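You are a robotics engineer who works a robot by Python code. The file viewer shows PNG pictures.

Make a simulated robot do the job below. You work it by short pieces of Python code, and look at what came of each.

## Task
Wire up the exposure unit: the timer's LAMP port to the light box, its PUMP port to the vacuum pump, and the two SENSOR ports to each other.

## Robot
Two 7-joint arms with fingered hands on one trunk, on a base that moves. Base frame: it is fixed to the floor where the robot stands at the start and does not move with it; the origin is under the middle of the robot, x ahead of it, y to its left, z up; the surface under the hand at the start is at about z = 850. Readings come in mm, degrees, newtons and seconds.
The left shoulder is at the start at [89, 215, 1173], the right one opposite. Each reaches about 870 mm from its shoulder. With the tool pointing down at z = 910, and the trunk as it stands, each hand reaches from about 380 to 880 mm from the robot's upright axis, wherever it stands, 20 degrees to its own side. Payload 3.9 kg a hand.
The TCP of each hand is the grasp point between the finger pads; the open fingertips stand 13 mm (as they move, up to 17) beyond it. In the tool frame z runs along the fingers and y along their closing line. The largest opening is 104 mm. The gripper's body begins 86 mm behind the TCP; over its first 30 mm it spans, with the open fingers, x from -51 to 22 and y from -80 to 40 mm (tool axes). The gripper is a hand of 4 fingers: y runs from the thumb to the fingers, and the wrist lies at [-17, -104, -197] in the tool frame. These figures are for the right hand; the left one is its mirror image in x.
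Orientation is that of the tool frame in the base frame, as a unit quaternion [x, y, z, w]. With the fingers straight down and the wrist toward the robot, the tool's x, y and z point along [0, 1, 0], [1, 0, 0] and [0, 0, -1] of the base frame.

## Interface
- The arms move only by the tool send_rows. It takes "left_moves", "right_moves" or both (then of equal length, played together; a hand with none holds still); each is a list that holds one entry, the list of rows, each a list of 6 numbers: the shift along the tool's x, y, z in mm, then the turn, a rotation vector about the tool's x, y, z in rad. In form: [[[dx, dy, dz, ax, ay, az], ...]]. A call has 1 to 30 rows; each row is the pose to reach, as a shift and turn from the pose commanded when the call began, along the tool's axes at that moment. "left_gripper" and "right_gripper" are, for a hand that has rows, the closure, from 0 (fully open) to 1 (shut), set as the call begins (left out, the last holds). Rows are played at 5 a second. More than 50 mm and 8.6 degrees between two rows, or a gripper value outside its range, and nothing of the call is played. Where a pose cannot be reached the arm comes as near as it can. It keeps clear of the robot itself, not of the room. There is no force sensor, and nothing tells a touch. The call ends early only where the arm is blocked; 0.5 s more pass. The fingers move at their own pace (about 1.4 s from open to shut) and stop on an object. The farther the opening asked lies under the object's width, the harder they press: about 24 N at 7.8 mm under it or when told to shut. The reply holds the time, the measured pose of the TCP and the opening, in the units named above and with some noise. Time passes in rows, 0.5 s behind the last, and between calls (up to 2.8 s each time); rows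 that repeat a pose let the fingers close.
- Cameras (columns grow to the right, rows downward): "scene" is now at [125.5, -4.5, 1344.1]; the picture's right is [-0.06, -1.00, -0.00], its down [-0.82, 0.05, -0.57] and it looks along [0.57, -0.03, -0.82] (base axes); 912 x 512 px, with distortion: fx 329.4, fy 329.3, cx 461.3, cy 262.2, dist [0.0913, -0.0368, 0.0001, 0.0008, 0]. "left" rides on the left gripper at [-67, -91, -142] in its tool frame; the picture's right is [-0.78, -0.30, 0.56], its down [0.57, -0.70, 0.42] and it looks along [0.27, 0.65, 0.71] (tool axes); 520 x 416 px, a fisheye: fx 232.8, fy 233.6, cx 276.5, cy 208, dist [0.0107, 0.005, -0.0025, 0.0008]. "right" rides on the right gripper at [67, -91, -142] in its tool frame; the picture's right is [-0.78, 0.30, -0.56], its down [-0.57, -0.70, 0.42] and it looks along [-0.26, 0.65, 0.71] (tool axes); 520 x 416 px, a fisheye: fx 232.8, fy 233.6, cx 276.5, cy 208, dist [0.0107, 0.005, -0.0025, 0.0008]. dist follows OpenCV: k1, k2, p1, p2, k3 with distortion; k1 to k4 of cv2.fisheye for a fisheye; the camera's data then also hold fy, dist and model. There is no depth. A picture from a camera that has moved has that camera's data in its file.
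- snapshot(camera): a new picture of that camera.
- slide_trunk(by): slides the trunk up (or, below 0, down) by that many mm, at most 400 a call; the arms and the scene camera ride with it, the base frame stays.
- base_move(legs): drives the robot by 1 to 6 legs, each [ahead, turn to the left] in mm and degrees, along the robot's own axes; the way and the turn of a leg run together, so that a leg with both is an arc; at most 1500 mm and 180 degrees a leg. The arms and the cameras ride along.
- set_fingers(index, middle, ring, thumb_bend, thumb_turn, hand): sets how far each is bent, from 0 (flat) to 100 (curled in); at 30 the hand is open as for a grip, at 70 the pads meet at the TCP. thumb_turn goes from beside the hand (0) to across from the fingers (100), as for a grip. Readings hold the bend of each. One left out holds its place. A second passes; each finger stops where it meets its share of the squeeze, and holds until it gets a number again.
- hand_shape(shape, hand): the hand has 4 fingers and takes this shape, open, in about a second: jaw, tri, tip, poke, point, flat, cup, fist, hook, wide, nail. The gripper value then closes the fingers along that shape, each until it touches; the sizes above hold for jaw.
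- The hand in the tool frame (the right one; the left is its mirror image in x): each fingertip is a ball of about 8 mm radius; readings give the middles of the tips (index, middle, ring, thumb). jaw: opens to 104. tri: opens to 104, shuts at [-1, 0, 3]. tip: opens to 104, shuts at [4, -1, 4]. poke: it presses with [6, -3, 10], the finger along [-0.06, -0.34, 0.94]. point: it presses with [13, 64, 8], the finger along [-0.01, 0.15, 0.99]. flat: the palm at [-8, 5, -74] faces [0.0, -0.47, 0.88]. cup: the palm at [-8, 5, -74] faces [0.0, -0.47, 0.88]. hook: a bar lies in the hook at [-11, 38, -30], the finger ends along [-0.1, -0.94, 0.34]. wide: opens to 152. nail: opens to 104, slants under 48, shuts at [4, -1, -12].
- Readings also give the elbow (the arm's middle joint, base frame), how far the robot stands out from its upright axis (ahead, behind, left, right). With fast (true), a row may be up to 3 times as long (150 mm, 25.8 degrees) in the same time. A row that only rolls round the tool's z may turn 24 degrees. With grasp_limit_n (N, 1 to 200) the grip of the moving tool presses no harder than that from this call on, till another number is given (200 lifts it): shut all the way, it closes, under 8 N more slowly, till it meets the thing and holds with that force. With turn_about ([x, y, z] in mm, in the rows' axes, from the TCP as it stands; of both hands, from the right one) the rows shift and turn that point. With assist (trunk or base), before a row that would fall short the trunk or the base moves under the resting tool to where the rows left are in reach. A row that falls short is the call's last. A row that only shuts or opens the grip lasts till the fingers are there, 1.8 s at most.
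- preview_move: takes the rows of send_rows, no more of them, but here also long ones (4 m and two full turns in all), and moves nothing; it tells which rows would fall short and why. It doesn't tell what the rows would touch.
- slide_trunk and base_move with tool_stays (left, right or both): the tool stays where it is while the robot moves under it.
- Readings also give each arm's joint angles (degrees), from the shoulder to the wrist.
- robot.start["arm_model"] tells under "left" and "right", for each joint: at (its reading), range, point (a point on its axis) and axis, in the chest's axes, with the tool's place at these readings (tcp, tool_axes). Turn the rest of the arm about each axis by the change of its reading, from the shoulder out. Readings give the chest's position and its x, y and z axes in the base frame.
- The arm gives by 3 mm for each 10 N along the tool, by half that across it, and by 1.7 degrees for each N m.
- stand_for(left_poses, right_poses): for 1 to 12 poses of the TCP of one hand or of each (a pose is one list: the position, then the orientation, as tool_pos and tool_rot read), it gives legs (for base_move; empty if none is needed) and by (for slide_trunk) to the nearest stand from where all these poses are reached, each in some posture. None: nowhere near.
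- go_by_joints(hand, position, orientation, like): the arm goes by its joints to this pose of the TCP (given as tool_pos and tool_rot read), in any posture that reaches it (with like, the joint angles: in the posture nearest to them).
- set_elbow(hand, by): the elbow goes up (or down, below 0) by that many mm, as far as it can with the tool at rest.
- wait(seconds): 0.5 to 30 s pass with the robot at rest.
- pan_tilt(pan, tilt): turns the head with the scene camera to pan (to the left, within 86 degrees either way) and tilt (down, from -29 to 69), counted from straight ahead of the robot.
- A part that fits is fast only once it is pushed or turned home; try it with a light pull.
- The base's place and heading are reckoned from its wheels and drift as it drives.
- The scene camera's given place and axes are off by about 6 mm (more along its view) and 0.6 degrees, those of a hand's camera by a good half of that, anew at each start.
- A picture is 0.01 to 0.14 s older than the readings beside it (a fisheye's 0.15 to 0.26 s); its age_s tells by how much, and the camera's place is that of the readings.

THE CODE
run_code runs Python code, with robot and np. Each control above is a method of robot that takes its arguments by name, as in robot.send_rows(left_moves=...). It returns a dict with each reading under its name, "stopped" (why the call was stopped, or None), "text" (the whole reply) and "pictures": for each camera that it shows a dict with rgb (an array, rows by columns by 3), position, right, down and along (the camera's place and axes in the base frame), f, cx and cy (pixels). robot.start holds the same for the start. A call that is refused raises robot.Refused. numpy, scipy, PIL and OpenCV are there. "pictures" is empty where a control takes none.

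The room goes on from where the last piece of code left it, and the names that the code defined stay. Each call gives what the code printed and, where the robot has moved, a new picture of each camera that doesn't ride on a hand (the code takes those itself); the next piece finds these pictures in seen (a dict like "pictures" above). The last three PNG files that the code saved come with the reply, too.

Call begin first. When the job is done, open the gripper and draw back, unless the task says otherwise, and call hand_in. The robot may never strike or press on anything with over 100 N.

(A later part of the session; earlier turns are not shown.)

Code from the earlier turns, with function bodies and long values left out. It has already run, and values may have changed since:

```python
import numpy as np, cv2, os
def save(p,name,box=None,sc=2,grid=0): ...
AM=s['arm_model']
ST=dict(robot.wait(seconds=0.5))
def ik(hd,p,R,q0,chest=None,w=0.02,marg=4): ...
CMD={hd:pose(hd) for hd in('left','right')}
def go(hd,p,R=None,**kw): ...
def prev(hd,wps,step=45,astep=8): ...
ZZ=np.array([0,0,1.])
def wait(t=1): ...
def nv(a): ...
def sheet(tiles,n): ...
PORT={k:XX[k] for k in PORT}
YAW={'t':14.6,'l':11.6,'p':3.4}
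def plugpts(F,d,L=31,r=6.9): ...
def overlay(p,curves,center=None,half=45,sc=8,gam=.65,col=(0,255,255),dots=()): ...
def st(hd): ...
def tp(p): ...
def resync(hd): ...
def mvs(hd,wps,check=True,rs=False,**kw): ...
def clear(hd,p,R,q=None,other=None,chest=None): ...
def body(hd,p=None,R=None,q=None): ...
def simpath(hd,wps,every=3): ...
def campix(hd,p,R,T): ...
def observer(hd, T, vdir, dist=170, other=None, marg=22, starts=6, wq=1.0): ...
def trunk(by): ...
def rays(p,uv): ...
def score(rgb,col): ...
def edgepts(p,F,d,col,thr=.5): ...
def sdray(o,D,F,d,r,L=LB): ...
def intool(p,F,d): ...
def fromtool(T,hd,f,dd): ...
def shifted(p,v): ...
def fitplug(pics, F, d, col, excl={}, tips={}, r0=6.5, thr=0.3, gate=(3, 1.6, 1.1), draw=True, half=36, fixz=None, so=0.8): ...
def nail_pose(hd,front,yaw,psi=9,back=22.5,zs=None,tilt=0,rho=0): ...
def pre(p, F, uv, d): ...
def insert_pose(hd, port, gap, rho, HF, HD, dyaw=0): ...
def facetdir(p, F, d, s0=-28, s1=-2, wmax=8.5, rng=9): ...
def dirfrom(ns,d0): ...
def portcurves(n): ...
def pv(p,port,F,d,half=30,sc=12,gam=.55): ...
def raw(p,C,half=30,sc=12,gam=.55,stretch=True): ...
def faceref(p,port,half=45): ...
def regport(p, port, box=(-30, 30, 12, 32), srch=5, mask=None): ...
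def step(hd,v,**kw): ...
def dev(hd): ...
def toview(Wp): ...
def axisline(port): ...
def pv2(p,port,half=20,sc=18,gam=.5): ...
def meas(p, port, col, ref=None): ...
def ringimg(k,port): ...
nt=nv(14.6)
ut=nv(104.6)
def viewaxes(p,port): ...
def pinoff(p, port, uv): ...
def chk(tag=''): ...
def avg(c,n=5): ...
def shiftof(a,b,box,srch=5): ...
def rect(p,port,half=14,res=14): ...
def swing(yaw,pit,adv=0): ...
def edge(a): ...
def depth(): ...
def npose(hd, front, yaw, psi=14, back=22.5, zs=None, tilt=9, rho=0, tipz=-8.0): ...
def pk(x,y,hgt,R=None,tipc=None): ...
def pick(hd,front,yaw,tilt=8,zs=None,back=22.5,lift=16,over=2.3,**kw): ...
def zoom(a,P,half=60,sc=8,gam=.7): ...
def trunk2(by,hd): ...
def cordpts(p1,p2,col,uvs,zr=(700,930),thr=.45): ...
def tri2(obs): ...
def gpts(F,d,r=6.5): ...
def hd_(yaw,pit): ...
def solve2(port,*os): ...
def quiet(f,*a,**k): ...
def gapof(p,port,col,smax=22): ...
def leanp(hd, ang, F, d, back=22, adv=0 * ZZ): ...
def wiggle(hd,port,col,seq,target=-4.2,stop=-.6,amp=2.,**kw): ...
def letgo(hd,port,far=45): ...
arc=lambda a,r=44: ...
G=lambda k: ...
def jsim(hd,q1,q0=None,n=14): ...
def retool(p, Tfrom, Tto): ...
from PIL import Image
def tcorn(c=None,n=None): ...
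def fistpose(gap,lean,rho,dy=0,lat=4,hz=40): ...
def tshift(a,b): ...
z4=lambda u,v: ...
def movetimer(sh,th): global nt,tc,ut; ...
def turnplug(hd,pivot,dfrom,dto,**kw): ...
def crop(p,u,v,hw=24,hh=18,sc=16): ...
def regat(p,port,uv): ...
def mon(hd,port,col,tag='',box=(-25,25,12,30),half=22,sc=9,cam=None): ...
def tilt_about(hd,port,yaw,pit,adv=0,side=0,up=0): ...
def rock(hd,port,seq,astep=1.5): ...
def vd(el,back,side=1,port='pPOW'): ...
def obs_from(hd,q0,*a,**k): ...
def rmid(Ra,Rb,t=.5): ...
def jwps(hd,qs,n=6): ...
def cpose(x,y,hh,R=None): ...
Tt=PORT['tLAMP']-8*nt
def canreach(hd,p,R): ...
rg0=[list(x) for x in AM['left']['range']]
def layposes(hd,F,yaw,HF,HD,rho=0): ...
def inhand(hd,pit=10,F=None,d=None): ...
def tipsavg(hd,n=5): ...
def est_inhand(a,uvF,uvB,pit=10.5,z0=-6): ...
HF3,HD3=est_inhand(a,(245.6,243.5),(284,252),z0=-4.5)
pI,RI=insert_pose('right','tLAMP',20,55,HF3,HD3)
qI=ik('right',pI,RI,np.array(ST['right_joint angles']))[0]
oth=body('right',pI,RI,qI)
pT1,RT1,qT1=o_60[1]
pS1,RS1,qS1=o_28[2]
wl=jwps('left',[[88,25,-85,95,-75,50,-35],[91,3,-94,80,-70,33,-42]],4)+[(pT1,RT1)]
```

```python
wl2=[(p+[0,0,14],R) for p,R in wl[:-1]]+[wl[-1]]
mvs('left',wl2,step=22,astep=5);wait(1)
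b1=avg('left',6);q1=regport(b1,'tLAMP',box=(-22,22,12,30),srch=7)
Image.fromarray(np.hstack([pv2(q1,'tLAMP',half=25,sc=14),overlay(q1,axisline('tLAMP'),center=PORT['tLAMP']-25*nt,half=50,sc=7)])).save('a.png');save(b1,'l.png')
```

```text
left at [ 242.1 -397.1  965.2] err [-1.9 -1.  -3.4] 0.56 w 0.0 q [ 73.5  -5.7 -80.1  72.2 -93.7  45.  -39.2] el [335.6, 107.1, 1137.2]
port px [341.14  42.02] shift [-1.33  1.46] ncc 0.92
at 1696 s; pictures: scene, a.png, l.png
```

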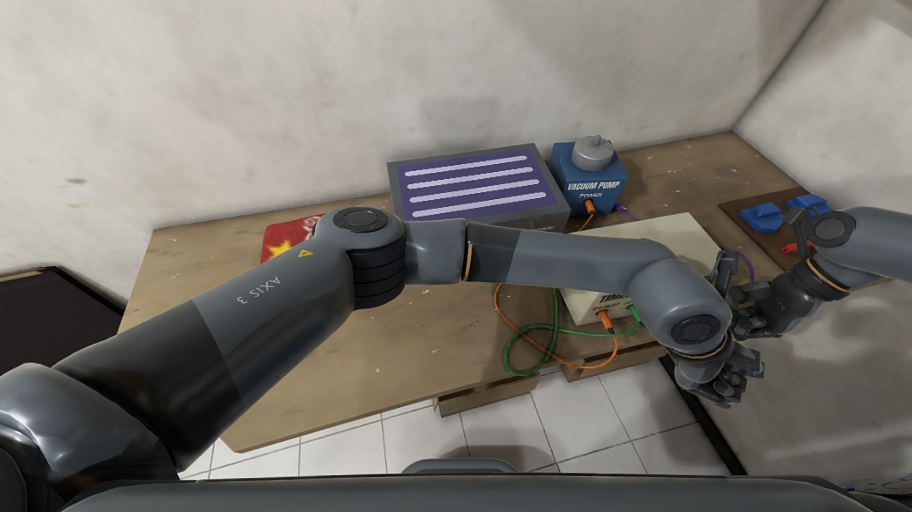

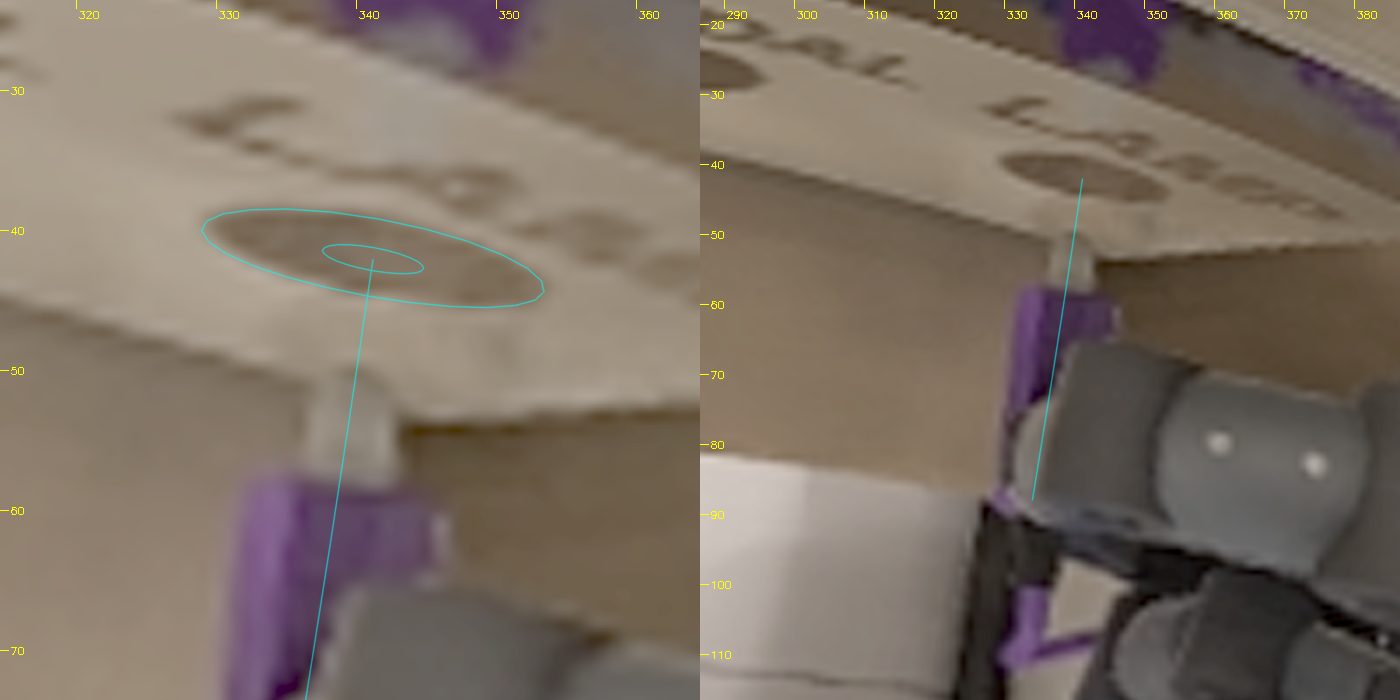

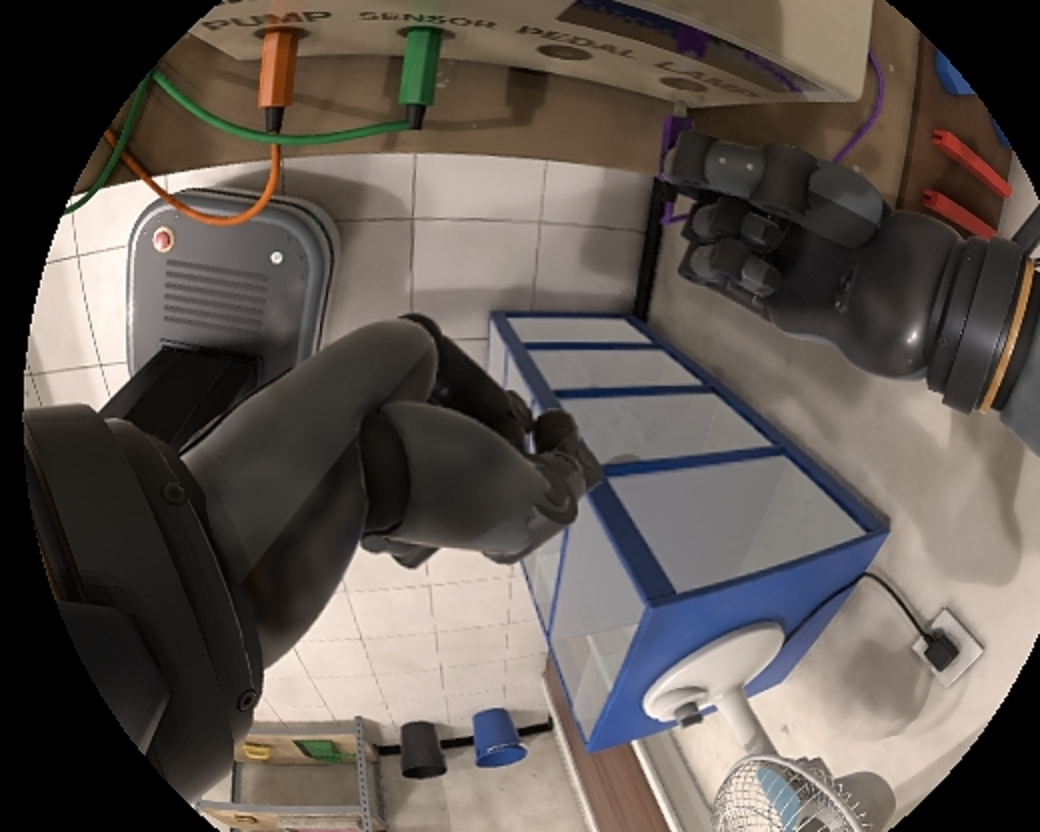

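```python
ob=pinoff(q1,'tLAMP',(339.6,55));ob2=pinoff(q1,'tLAMP',(334.3,99))
resync('left');wS=[(pS1+[-5,0,14],rmid(RT1,RS1)),(pS1+[0,0,2],RS1)]
w_=simpath('left',wS,every=3)
mvs('left',wS,step=12,astep=4);wait(1)
b2=avg('left',6);q2=regport(b2,'tLAMP',box=(-22,22,12,30),srch=7)
Image.fromarray(np.hstack([pv2(q2,'tLAMP',half=25,sc=14),overlay(q2,axisline('tLAMP'),center=PORT['tLAMP']-28*nt,half=44,sc=8)[:700]])).save('a.png')
```

```text
offset 0.35 along (left,up) [-0.87  0.5 ] out 12.4
offset 2.06 along (left,up) [-0.87  0.5 ] out 55.2
[ 245. -402.  965.] 0.0 [ 80.  -4. -89.  74. -84.  31. -35.] el [ 345.  105. 1168.] ('cords', 3, 13)
[ 252. -411.  962.] 0.0 [  70.   -3.  -87.   77. -105.   19.   -7.] el [ 333.  122. 1122.] ('cords', 3, 10)
[ 255. -411.  954.] 0.0 [  44.   -5.  -76.   79. -130.   23.   -2.] el [ 266.  146. 1024.] ('cords', 3, 19)
worst ('cords', 3, 10)
left at [ 253.9 -407.9  955.1] err [-1.3  3.5  0.6] 0.32 w 0.0 q [  53.5   -3.2  -81.3   80.5 -133.3   18.8   12.8] el [298.5, 143.5, 1058.5]
port px [425.18 105.75] shift [-1.76 -0.39] ncc 0.9
at 1701 s; pictures: scene, a.png
```

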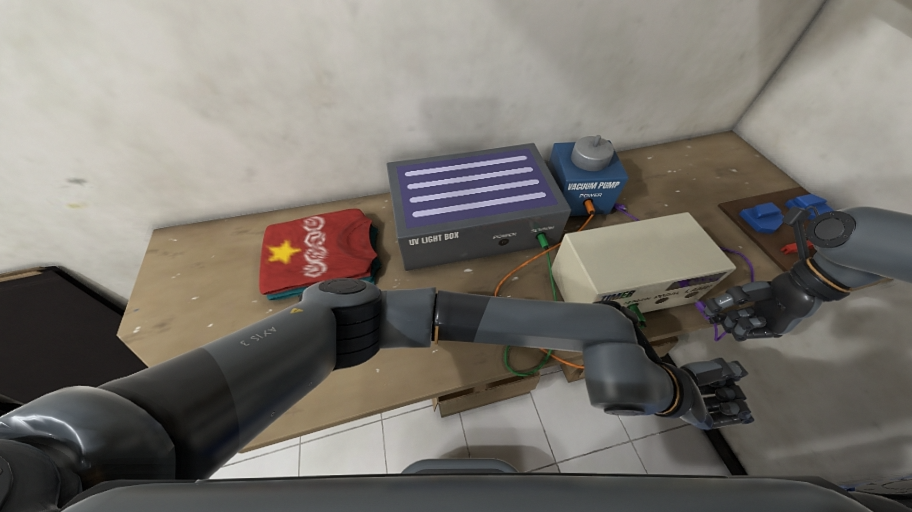

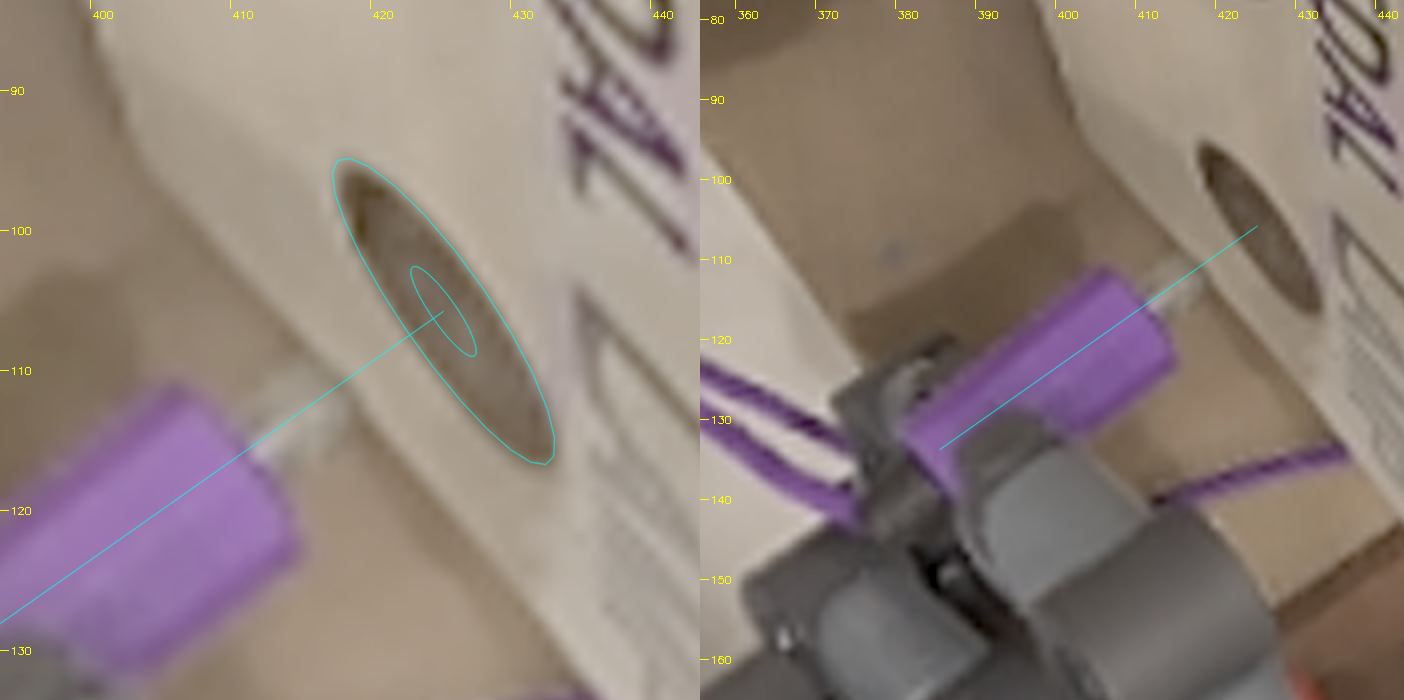

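```python
oa=pinoff(q2,'tLAMP',(410.5,116.55));oa2=pinoff(q2,'tLAMP',(378.3,143))
c1=solve2('tLAMP',oa,ob);c2=solve2('tLAMP',oa2,ob2)
Bt=np.c_[nt,ut,ZZ];Fs=PORT['tLAMP']-17*nt+c1
nA=facetdir(q2,Fs,nt,s0=-14,s1=-1);nA2=facetdir(q2,Fs,nt,s0=-28,s1=-1)
a1=avg('right',5);F,d=fromtool(tp(a1),'right',HF3,HD3);nC=facetdir(a1,F,d,s0=-20,s1=-2)
print('model',(F-PORT['tLAMP'])@Bt,np.degrees(d@Bt))
d1=dirfrom([nA,nA2,nC,nC],nt);d2=nt+(c1-c2)/40;print(np.degrees(d1@Bt),np.degrees(d2@Bt))
Image.fromarray(overlay(a1,plugpts(F,d),center=F-15*d,half=35,sc=9,gam=.5)).save('a.png')
```

```text
offset 0.33 along (left,up) [-0.47  0.88] out 16.5
offset 3.15 along (left,up) [-0.47  0.88] out 55.1
pin is left -0.27 up 0.23
pin is left -0.48 up 3.30
  facet turn -2.25 peak 1.25
  facet turn -3.0 peak 1.22
  facet turn 2.5 peak 1.56
model [-18.6  -1.5   1.1] [57.3 -0.2 -0.2]
[57.2 -1.1 -3.5] [57.3  0.3 -4.4]
at 1701 s; pictures: a.png
```

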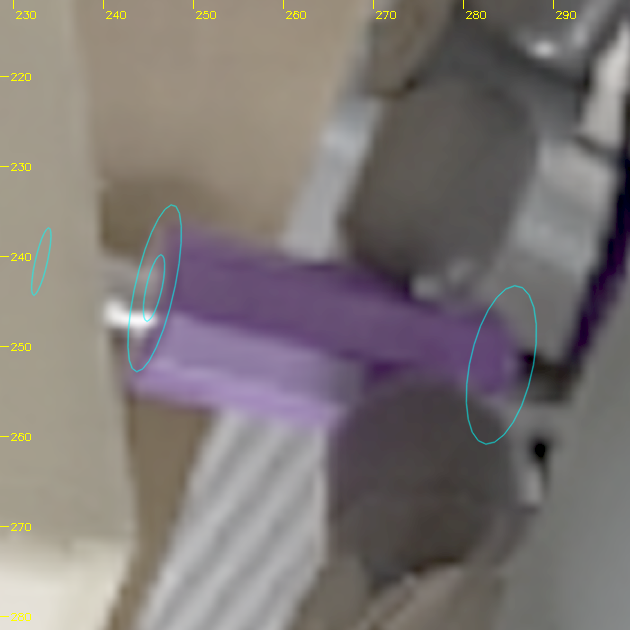

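```python
dest=(d1+d2/np.linalg.norm(d2));dest/=np.linalg.norm(dest)
p,R=CMD['right'];Fc,dc=fromtool((p,R),'right',HF3,HD3);tipc=Fc+9*dc
HD3=(tp(a1)[1].T@dest)
turnplug('right',tipc,dest,nt);step('right',4.5*nt+.2*ut+.1*ZZ,step=1.2);wait(1)
b2=avg('left',6);q2=regport(b2,'tLAMP',box=(-22,22,12,30),srch=7)
Image.fromarray(np.hstack([pv2(q2,'tLAMP',half=25,sc=14),overlay(q2,axisline('tLAMP'),center=PORT['tLAMP']-28*nt,half=44,sc=8)[:700]])).save('a.png')
c=clear('right',CMD['right'][0]+13*nt,CMD['right'][1]);print(np.round(c['timer'],1),np.round(c['table'],1).min())
```

```text
port px [425.17 105.75] shift [-1.78 -0.39] ncc 0.9
[80.8 42.1 24.5 30.3 30.5 47.3 15.   5.3  7.6 10.4 17.3 54.3 57.9] 9.8
at 1704 s; pictures: scene, a.png
```

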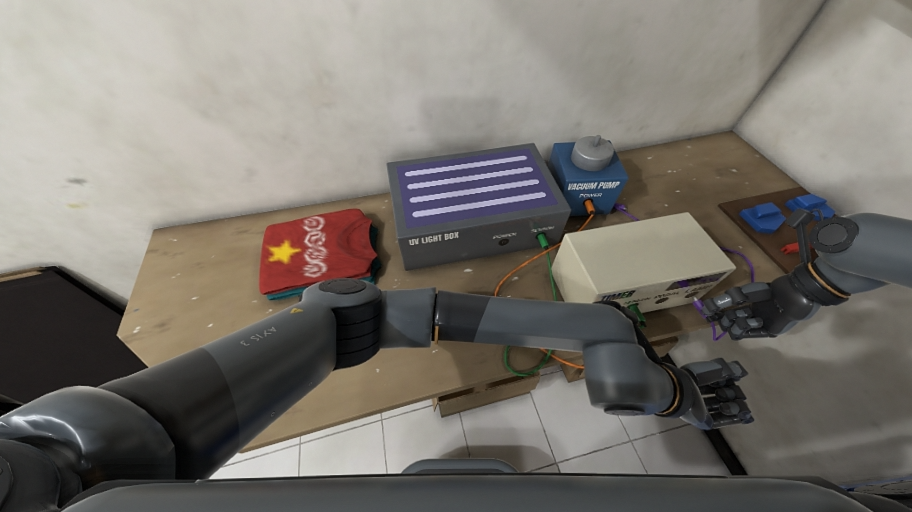

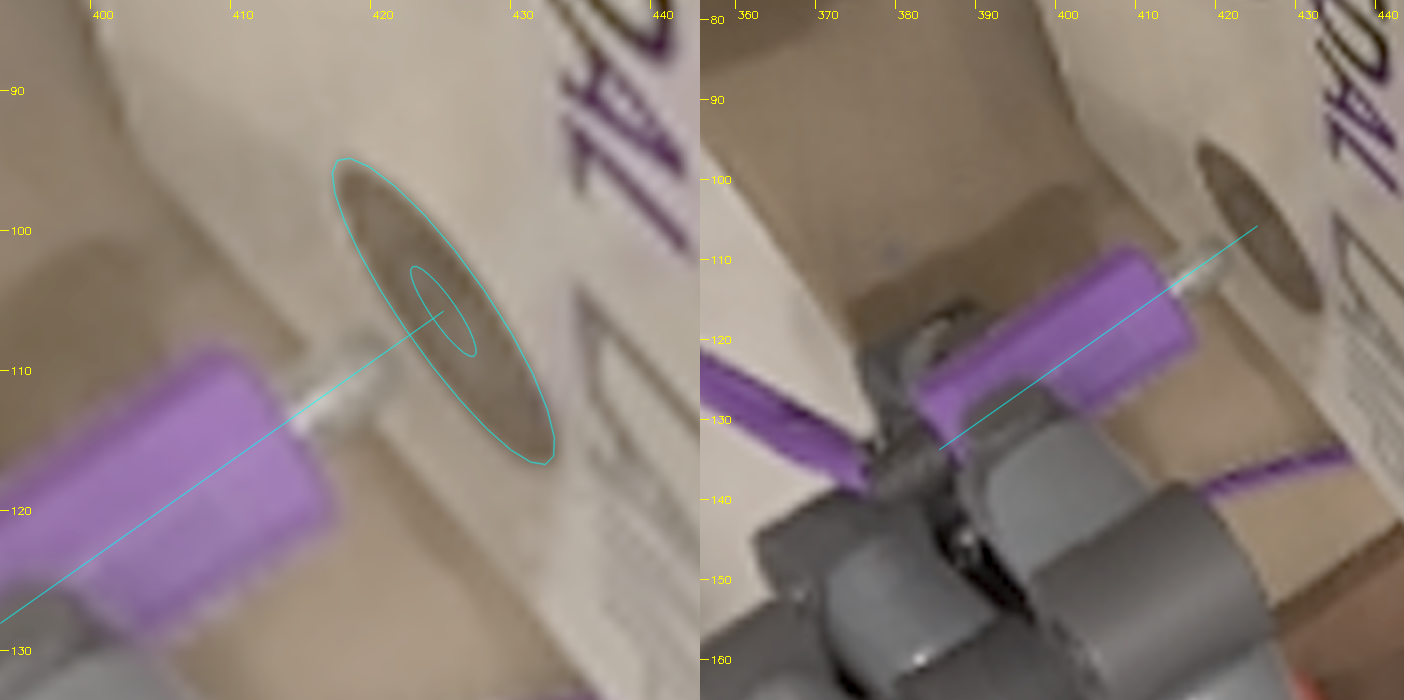

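```python
bx=(-22,22,12,30);step('right',.3*ZZ,step=1);wait(.5)
D0=(dev('right')[0]+dev('right')[0])/2;ims=[]
mon('right','tLAMP','p','start',box=bx)
for k in(2.5,2,2,1.5):
    step('right',k*nt,step=1.);g_,d_=mon('right','tLAMP','p','+%g'%k,box=bx)
    if d_<-2.6: break
Image.fromarray(sheet(ims,5)).save('a.png');st('right')
```

```text
start gap (13.8, 0.5) | give along 0.1 side 0.0 up 0.0 | port px 425.2 105.7
+2.5 gap (10.4, 1.8) | give along 1.2 side 0.1 up 0.4 | port px 425.3 105.8
+2 gap (8.2, 0.7) | give along 1.2 side -0.5 up 0.5 | port px 425.2 105.6
+2 gap (6.7, 0.7) | give along 1.4 side 0.4 up 0.3 | port px 425.9 105.7
+1.5 gap (6.0, 0.3) | give along 1.1 side -0.0 up 0.3 | port px 426.0 105.9
right [ 393.4 -419.5  892.4] w 5.1 [[8.8, 7.3, -10.5], [-11.1, -3.1, -56.6], [-29.9, -5.1, -64.3], [-0.5, -13.9, -13.1]] [75.0, 100.0, 100.0, 50.0, 100.0]
at 1711 s; pictures: scene, a.png
```

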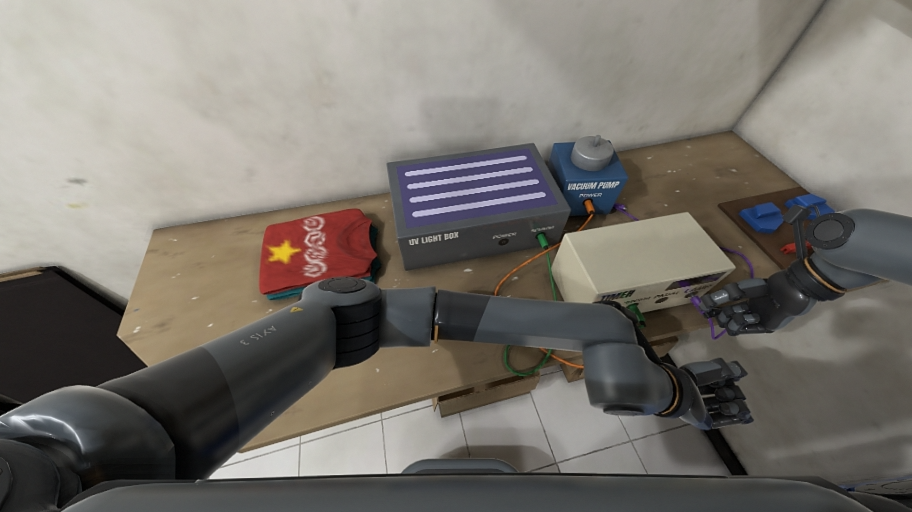

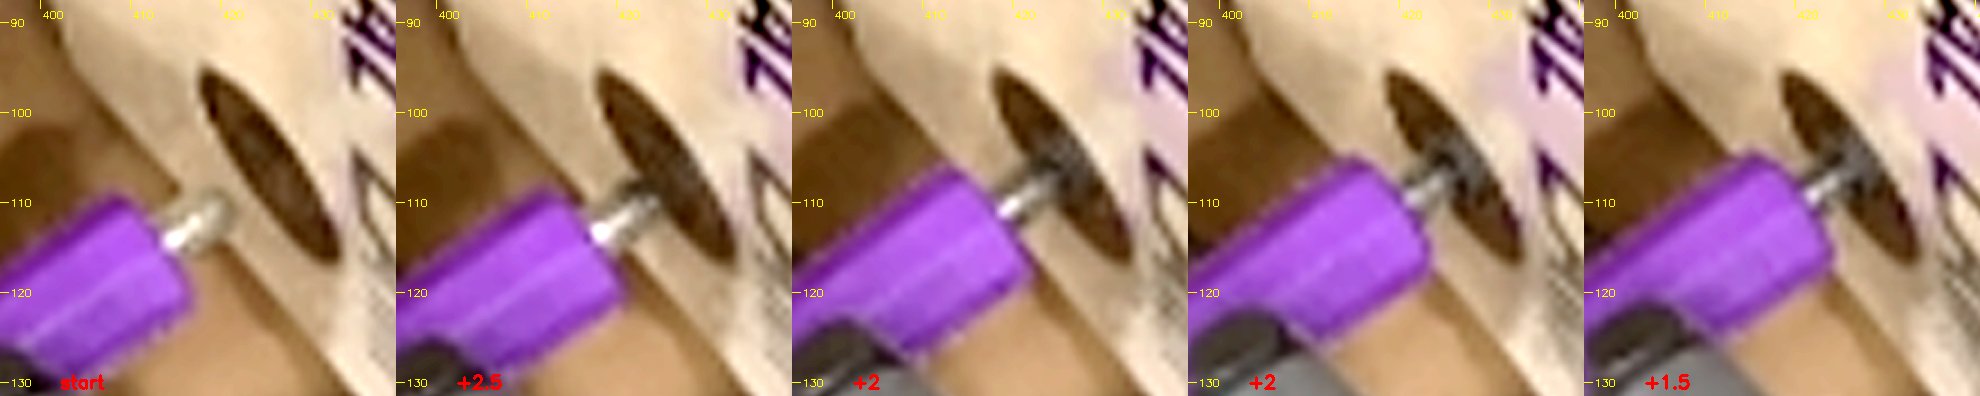

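```python
D0=D0+1.2*nt;ims=[];ref0=avg('left',4)
go('right',CMD['right'][0],hold=3,grip=1.0,grasp_limit_n=22,verbose=False)
step('right',2*nt,step=.8);g_,d_=mon('right','tLAMP','p','push',box=bx)
def cycle(hd,port,col,seqs,target=-3.0,stop=1.,box=None,refbox=None,**kw):
    n=nv(YAW[port[0]])
    for nm,sq in seqs:
        rock(hd,port,sq);g_,d_=mon(hd,port,col,nm,box=box,**kw)
        if g_<stop: break
        if d_>target: step(hd,min(1.5,d_-target+.2)*n,step=.8)
    return g_,d_
VIS=('vis',[(1.4,-2.6),(-1.4,2.6)]*2);INV=('inv',[(2.6,1.4),(-2.6,-1.4)]*2)
cycle('right','tLAMP','p',[VIS,INV,VIS],target=-2.8,box=bx)
Image.fromarray(sheet(ims,4)).save('a.png');st('right');l=avg('left',3);save(l,'l.png')
```

```text
push gap (5.7, 0.2) | give along -2.7 side -0.1 up -0.9 | port px 426.2 105.7
vis gap (4.4, 0.0) | give along -0.1 side 0.8 up -1.1 | port px 426.2 105.8
inv gap (3.7, 0.1) | give along -0.7 side 0.1 up -0.2 | port px 426.0 105.8
vis gap (2.3, 0.3) | give along -2.0 side 0.4 up -0.1 | port px 426.3 105.4
right [ 396.3 -417.3  892.7] w 4.7 [[8.1, 7.2, -12.2], [-11.1, -3.1, -56.6], [-29.9, -5.1, -64.3], [0.4, -14.6, -11.9]] [75.0, 100.0, 100.0, 50.0, 100.0]
at 1728 s; pictures: scene, a.png, l.png
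```

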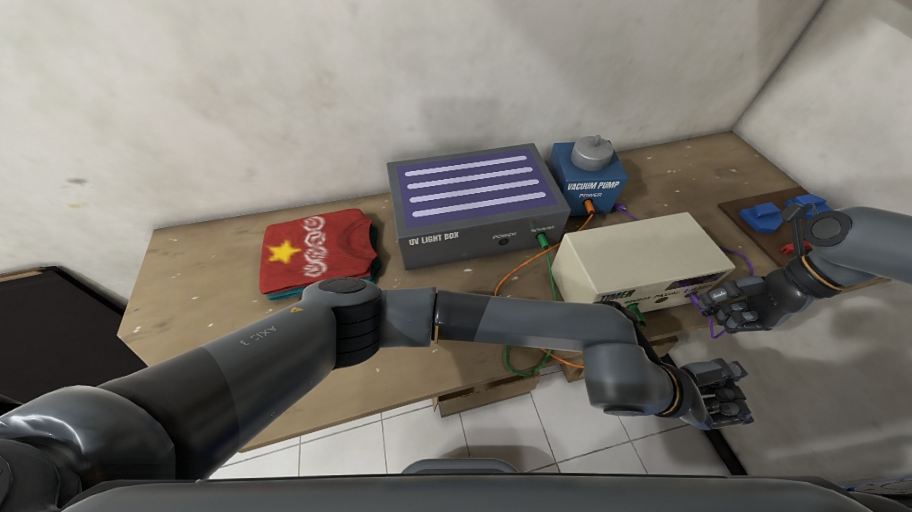

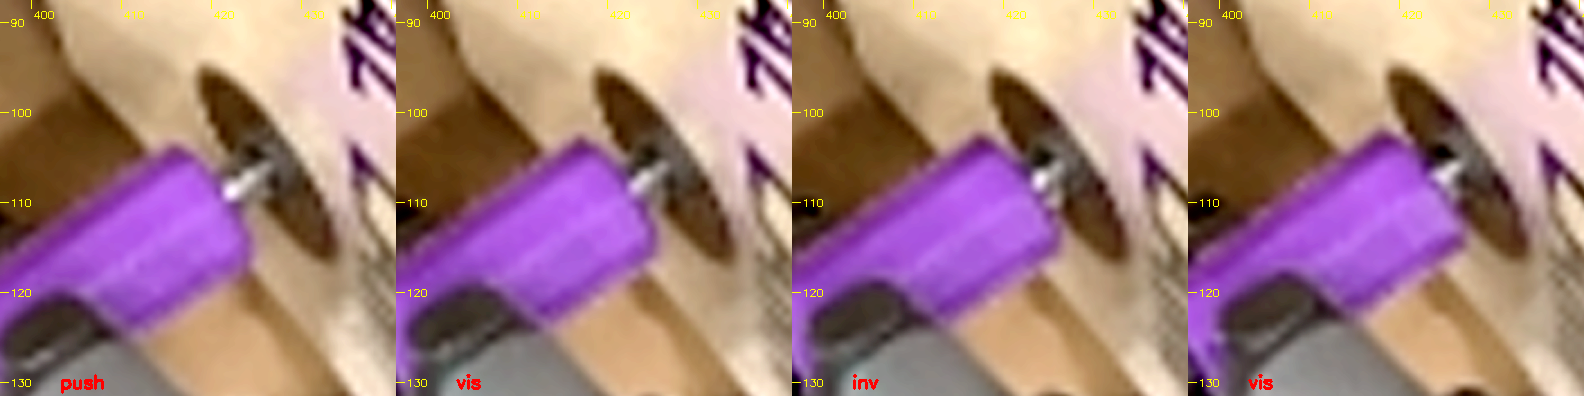

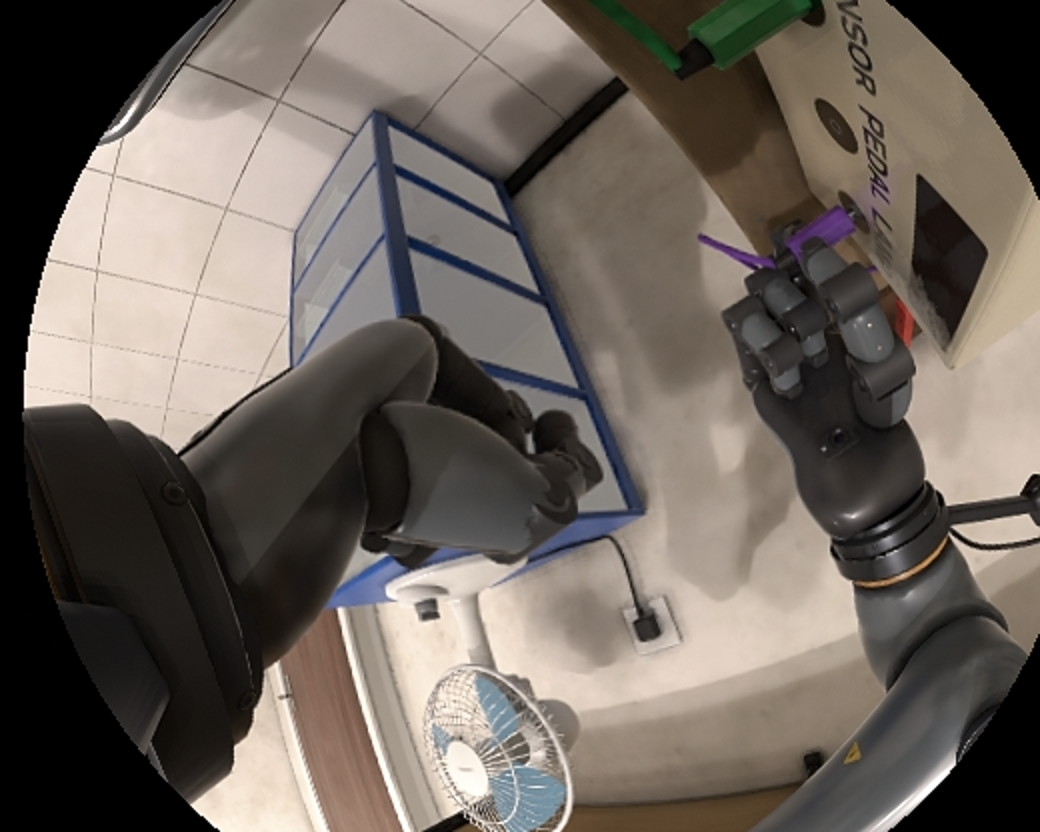

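```python
import inspect
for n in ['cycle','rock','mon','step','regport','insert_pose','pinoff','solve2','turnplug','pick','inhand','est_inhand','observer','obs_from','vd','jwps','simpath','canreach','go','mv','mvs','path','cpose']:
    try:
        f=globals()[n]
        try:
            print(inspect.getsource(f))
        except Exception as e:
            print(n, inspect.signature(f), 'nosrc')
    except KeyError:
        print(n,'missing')
print(INV,VIS)
st()
```

```text
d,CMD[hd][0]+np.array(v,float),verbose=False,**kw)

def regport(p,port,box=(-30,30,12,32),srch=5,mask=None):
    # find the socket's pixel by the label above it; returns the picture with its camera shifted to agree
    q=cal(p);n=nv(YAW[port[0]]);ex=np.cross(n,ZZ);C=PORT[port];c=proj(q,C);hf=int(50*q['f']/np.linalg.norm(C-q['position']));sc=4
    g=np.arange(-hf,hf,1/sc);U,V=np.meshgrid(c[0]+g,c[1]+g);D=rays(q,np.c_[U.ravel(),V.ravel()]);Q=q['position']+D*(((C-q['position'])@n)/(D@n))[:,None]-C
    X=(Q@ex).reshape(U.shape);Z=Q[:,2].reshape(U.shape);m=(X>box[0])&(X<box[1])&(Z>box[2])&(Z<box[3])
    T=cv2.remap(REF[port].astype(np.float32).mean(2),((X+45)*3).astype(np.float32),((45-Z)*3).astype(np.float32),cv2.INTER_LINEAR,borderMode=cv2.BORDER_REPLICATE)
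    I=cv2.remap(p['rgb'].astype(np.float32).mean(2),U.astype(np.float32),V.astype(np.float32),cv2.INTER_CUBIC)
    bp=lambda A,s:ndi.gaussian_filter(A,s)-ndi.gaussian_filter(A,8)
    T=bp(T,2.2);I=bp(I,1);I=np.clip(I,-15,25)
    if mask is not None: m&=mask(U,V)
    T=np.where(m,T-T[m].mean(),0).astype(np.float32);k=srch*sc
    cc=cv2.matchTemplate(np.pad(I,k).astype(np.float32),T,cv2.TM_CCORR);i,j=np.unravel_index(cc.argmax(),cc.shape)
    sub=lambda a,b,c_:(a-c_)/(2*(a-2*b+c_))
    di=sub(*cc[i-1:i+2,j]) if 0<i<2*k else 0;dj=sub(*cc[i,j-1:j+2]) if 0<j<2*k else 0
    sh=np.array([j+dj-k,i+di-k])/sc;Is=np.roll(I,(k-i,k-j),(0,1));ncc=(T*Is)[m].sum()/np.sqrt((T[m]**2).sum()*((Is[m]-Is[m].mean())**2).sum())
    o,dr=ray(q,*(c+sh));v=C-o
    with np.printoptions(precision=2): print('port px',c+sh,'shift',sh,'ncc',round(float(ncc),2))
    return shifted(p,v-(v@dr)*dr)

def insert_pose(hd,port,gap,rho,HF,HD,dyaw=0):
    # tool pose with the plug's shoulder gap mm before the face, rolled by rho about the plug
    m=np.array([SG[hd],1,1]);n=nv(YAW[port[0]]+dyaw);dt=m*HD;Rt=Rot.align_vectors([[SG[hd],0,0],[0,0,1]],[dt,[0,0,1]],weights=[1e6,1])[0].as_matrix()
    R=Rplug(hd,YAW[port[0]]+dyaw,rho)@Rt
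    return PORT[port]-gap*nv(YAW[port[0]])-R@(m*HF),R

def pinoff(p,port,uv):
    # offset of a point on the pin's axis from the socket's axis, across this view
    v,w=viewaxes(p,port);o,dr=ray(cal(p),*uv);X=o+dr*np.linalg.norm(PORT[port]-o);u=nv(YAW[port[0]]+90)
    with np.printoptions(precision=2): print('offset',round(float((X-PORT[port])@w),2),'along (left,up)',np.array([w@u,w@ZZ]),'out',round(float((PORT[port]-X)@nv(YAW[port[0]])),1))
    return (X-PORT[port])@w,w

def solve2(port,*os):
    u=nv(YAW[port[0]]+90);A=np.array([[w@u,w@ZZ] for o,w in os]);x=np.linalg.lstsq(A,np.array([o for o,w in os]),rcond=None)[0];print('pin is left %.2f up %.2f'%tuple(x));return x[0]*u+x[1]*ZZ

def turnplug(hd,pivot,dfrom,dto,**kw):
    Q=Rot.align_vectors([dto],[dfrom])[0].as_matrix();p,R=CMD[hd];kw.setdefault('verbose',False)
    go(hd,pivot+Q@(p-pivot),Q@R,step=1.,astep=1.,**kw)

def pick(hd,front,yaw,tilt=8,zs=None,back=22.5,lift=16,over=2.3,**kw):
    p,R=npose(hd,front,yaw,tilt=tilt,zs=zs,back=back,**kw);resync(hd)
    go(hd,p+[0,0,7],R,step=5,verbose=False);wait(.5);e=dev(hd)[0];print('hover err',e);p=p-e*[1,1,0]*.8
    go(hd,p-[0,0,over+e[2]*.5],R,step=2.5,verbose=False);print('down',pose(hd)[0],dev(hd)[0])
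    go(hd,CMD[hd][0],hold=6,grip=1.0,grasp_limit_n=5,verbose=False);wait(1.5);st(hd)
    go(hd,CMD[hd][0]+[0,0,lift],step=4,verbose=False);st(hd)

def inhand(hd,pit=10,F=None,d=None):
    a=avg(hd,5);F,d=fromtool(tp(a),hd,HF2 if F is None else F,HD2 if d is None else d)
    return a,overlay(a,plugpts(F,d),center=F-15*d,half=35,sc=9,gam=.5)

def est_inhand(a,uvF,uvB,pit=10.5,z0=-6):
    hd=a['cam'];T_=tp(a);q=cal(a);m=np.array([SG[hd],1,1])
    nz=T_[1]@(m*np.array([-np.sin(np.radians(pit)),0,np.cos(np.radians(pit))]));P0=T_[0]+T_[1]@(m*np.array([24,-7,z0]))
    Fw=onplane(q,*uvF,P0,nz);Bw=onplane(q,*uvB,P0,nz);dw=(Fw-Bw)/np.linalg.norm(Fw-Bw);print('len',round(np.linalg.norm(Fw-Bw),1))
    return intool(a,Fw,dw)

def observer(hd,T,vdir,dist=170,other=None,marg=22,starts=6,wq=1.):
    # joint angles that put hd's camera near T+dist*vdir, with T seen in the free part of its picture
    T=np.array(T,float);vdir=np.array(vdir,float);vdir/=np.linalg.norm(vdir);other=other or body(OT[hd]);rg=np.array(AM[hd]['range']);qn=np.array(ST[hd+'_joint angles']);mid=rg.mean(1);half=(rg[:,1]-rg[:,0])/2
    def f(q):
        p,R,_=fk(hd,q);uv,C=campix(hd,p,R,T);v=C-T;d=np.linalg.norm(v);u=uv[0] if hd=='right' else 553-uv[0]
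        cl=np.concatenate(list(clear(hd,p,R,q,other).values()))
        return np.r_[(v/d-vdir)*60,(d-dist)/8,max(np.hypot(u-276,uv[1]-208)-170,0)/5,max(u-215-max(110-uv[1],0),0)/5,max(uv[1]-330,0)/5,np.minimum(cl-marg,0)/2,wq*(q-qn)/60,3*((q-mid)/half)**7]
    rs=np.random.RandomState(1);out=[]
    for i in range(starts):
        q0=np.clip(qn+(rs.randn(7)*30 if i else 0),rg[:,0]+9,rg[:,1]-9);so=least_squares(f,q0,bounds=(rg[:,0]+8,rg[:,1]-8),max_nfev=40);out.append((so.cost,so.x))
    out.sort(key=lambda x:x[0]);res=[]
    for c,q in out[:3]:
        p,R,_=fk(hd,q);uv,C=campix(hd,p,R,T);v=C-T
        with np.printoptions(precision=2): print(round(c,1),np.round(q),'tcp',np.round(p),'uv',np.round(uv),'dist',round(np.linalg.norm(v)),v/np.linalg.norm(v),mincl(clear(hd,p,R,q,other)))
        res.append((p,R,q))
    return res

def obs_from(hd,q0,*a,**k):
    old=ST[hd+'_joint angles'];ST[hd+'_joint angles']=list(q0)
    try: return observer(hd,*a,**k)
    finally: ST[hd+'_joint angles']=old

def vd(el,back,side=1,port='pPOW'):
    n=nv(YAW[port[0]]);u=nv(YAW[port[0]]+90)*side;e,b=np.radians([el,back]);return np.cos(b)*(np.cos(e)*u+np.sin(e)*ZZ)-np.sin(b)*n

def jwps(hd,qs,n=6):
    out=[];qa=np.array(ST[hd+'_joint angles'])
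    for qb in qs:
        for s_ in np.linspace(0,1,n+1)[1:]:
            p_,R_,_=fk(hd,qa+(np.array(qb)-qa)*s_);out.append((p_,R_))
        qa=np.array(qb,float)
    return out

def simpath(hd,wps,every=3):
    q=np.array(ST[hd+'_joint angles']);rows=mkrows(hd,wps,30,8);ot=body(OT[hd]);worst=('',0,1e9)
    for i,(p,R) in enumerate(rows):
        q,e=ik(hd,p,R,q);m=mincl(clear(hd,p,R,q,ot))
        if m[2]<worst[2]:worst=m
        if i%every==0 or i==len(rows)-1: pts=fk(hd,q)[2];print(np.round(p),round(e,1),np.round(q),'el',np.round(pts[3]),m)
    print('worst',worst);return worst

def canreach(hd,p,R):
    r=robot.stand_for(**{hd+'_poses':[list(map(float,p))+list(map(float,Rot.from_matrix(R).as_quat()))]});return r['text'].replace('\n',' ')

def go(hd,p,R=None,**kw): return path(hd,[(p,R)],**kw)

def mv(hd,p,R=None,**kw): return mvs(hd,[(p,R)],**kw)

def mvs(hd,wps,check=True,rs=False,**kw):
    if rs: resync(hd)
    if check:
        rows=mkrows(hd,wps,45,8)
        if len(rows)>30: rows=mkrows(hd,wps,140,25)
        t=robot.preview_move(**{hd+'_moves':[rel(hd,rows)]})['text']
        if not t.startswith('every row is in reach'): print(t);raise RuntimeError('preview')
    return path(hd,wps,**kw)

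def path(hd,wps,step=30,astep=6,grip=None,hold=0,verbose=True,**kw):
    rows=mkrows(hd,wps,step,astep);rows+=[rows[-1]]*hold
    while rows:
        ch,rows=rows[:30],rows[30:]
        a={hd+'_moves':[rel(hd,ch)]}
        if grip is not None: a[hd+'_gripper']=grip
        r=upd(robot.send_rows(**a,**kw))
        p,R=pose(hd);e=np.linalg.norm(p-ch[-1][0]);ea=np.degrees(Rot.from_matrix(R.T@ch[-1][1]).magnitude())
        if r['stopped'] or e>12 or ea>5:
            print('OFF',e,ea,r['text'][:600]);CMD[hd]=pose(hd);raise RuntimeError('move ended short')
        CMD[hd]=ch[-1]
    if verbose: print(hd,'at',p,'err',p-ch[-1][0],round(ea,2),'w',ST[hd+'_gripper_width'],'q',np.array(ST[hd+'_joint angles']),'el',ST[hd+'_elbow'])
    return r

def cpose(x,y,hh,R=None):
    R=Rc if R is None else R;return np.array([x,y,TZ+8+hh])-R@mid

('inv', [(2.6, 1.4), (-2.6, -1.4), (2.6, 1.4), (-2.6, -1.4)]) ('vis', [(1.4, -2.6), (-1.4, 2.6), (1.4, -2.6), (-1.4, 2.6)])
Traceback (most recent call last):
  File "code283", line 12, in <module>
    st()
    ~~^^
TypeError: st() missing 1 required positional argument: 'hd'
at 1728 s; pictures: none, as the robot has not moved
```

```python
st('right');st('left');print(bx,D0)
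```

```text
right [ 396.3 -417.3  892.7] w 4.7 [[8.1, 7.2, -12.2], [-11.1, -3.1, -56.6], [-29.9, -5.1, -64.3], [0.4, -14.6, -11.9]] [75.0, 100.0, 100.0, 50.0, 100.0]
left [ 254.  -409.2  955.4] w 0.0 [[-8.2, -5.2, -54.9], [11.2, -7.1, -55.9], [29.8, -8.6, -62.3], [-21.1, 16.3, -18.3]] [99.0, 100.0, 100.0, 85.0, 84.0]
(-22, 22, 12, 30) [-0.8 -1.   1.3]
at 1728 s; pictures: none, as the robot has not moved
```

```python
ims=[]
g_,d_=cycle('right','tLAMP','p',[INV,VIS,INV,VIS],target=-3.0,stop=-1.5,box=bx)
Image.fromarray(sheet(ims,2)).save('a.png')
```

```text
inv gap (1.3, 0.2) | give along -1.9 side 0.8 up -0.2 | port px 426.4 105.3
vis gap (-2.5, 0.2) | give along -2.8 side 0.4 up -0.6 | port px 426.6 104.9
at 1737 s; pictures: scene, a.png
```

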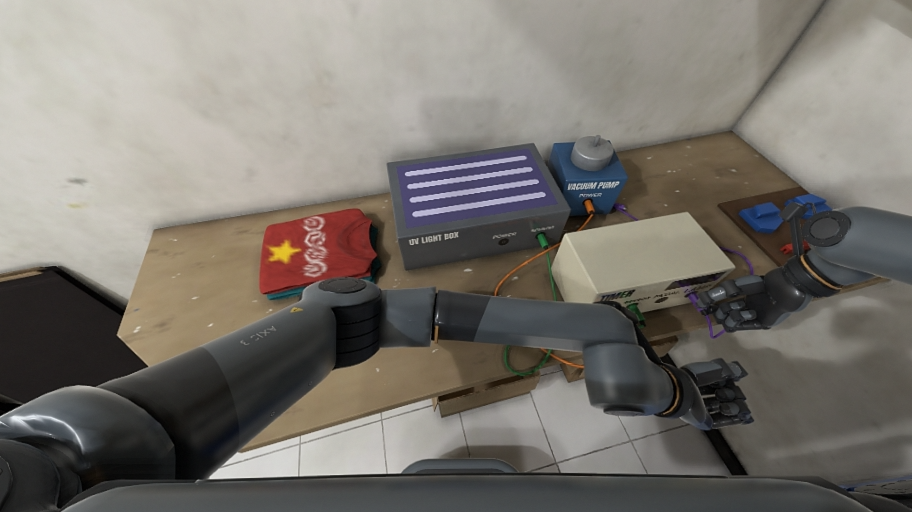

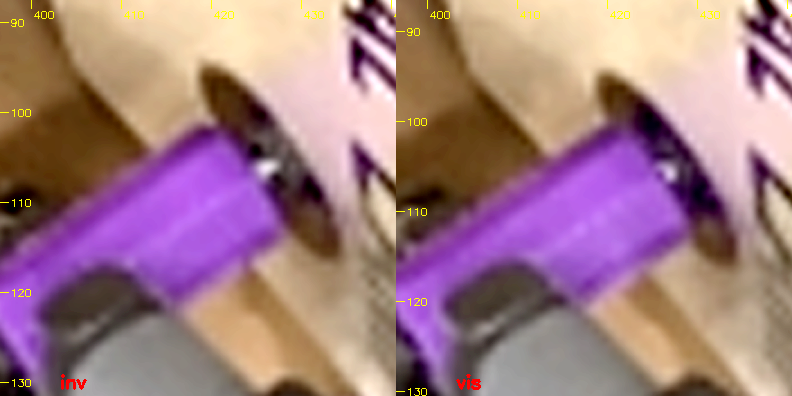

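```python
ims=[]
g_,d_=cycle('right','tLAMP','p',[INV,VIS,INV,VIS],target=-3.2,stop=-9,box=bx)
Image.fromarray(sheet(ims,2)).save('a.png')
```

```text
inv gap (-2.5, 0.3) | give along -1.6 side -0.5 up 1.5 | port px 426.6 105.5
vis gap (-2.4, 0.6) | give along -1.4 side 0.6 up -0.1 | port px 426.3 105.2
inv gap (-2.5, 0.5) | give along -2.5 side 1.1 up 0.6 | port px 426.7 104.9
vis gap (-2.5, 0.4) | give along -2.5 side -0.3 up 0.2 | port px 427.4 104.7
at 1755 s; pictures: scene, a.png
```

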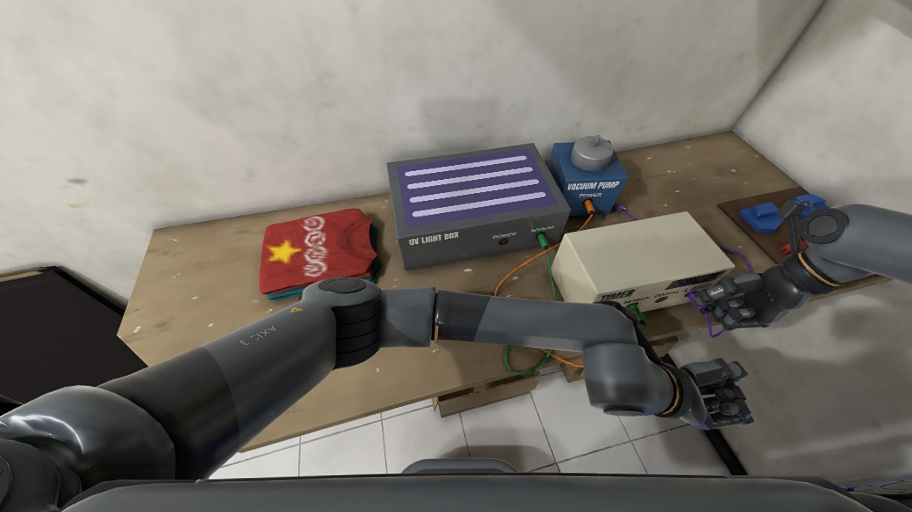

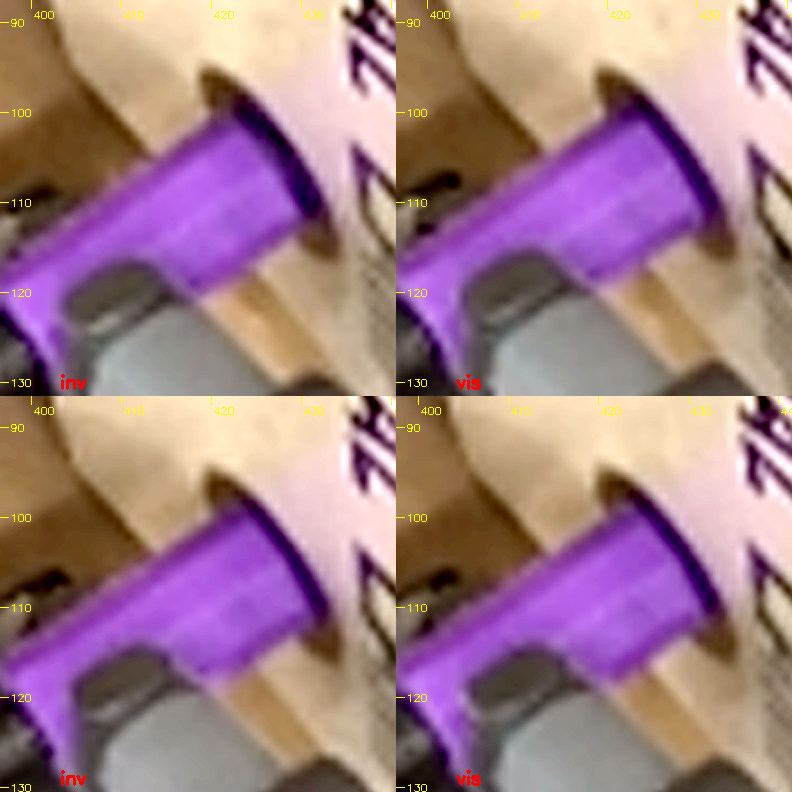

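```python
n=nv(YAW['t']);ims=[]
g_,d_=mon('right','tLAMP','p','now',box=bx)
step('right',d_*n,step=.8);g_,d_=mon('right','tLAMP','p','eased',box=bx)
step('right',-(2.0-d_)*n,step=.8);g_,d_=mon('right','tLAMP','p','pull',box=bx)
step('right',-1.0*n,step=.8);g_,d_=mon('right','tLAMP','p','pull2',box=bx)
Image.fromarray(sheet(ims,2)).save('a.png')
```

```text
now gap (-2.5, 0.3) | give along -3.3 side -0.3 up 0.1 | port px 427.5 104.5
eased gap (-2.5, 0.3) | give along -0.1 side 0.2 up -0.3 | port px 427.2 105.2
pull gap (-2.5, 0.2) | give along 1.6 side 0.1 up -0.0 | port px 426.8 106.2
pull2 gap (-2.4, 0.2) | give along 2.3 side 0.9 up -0.5 | port px 426.8 106.2
at 1761 s; pictures: scene, a.png
```

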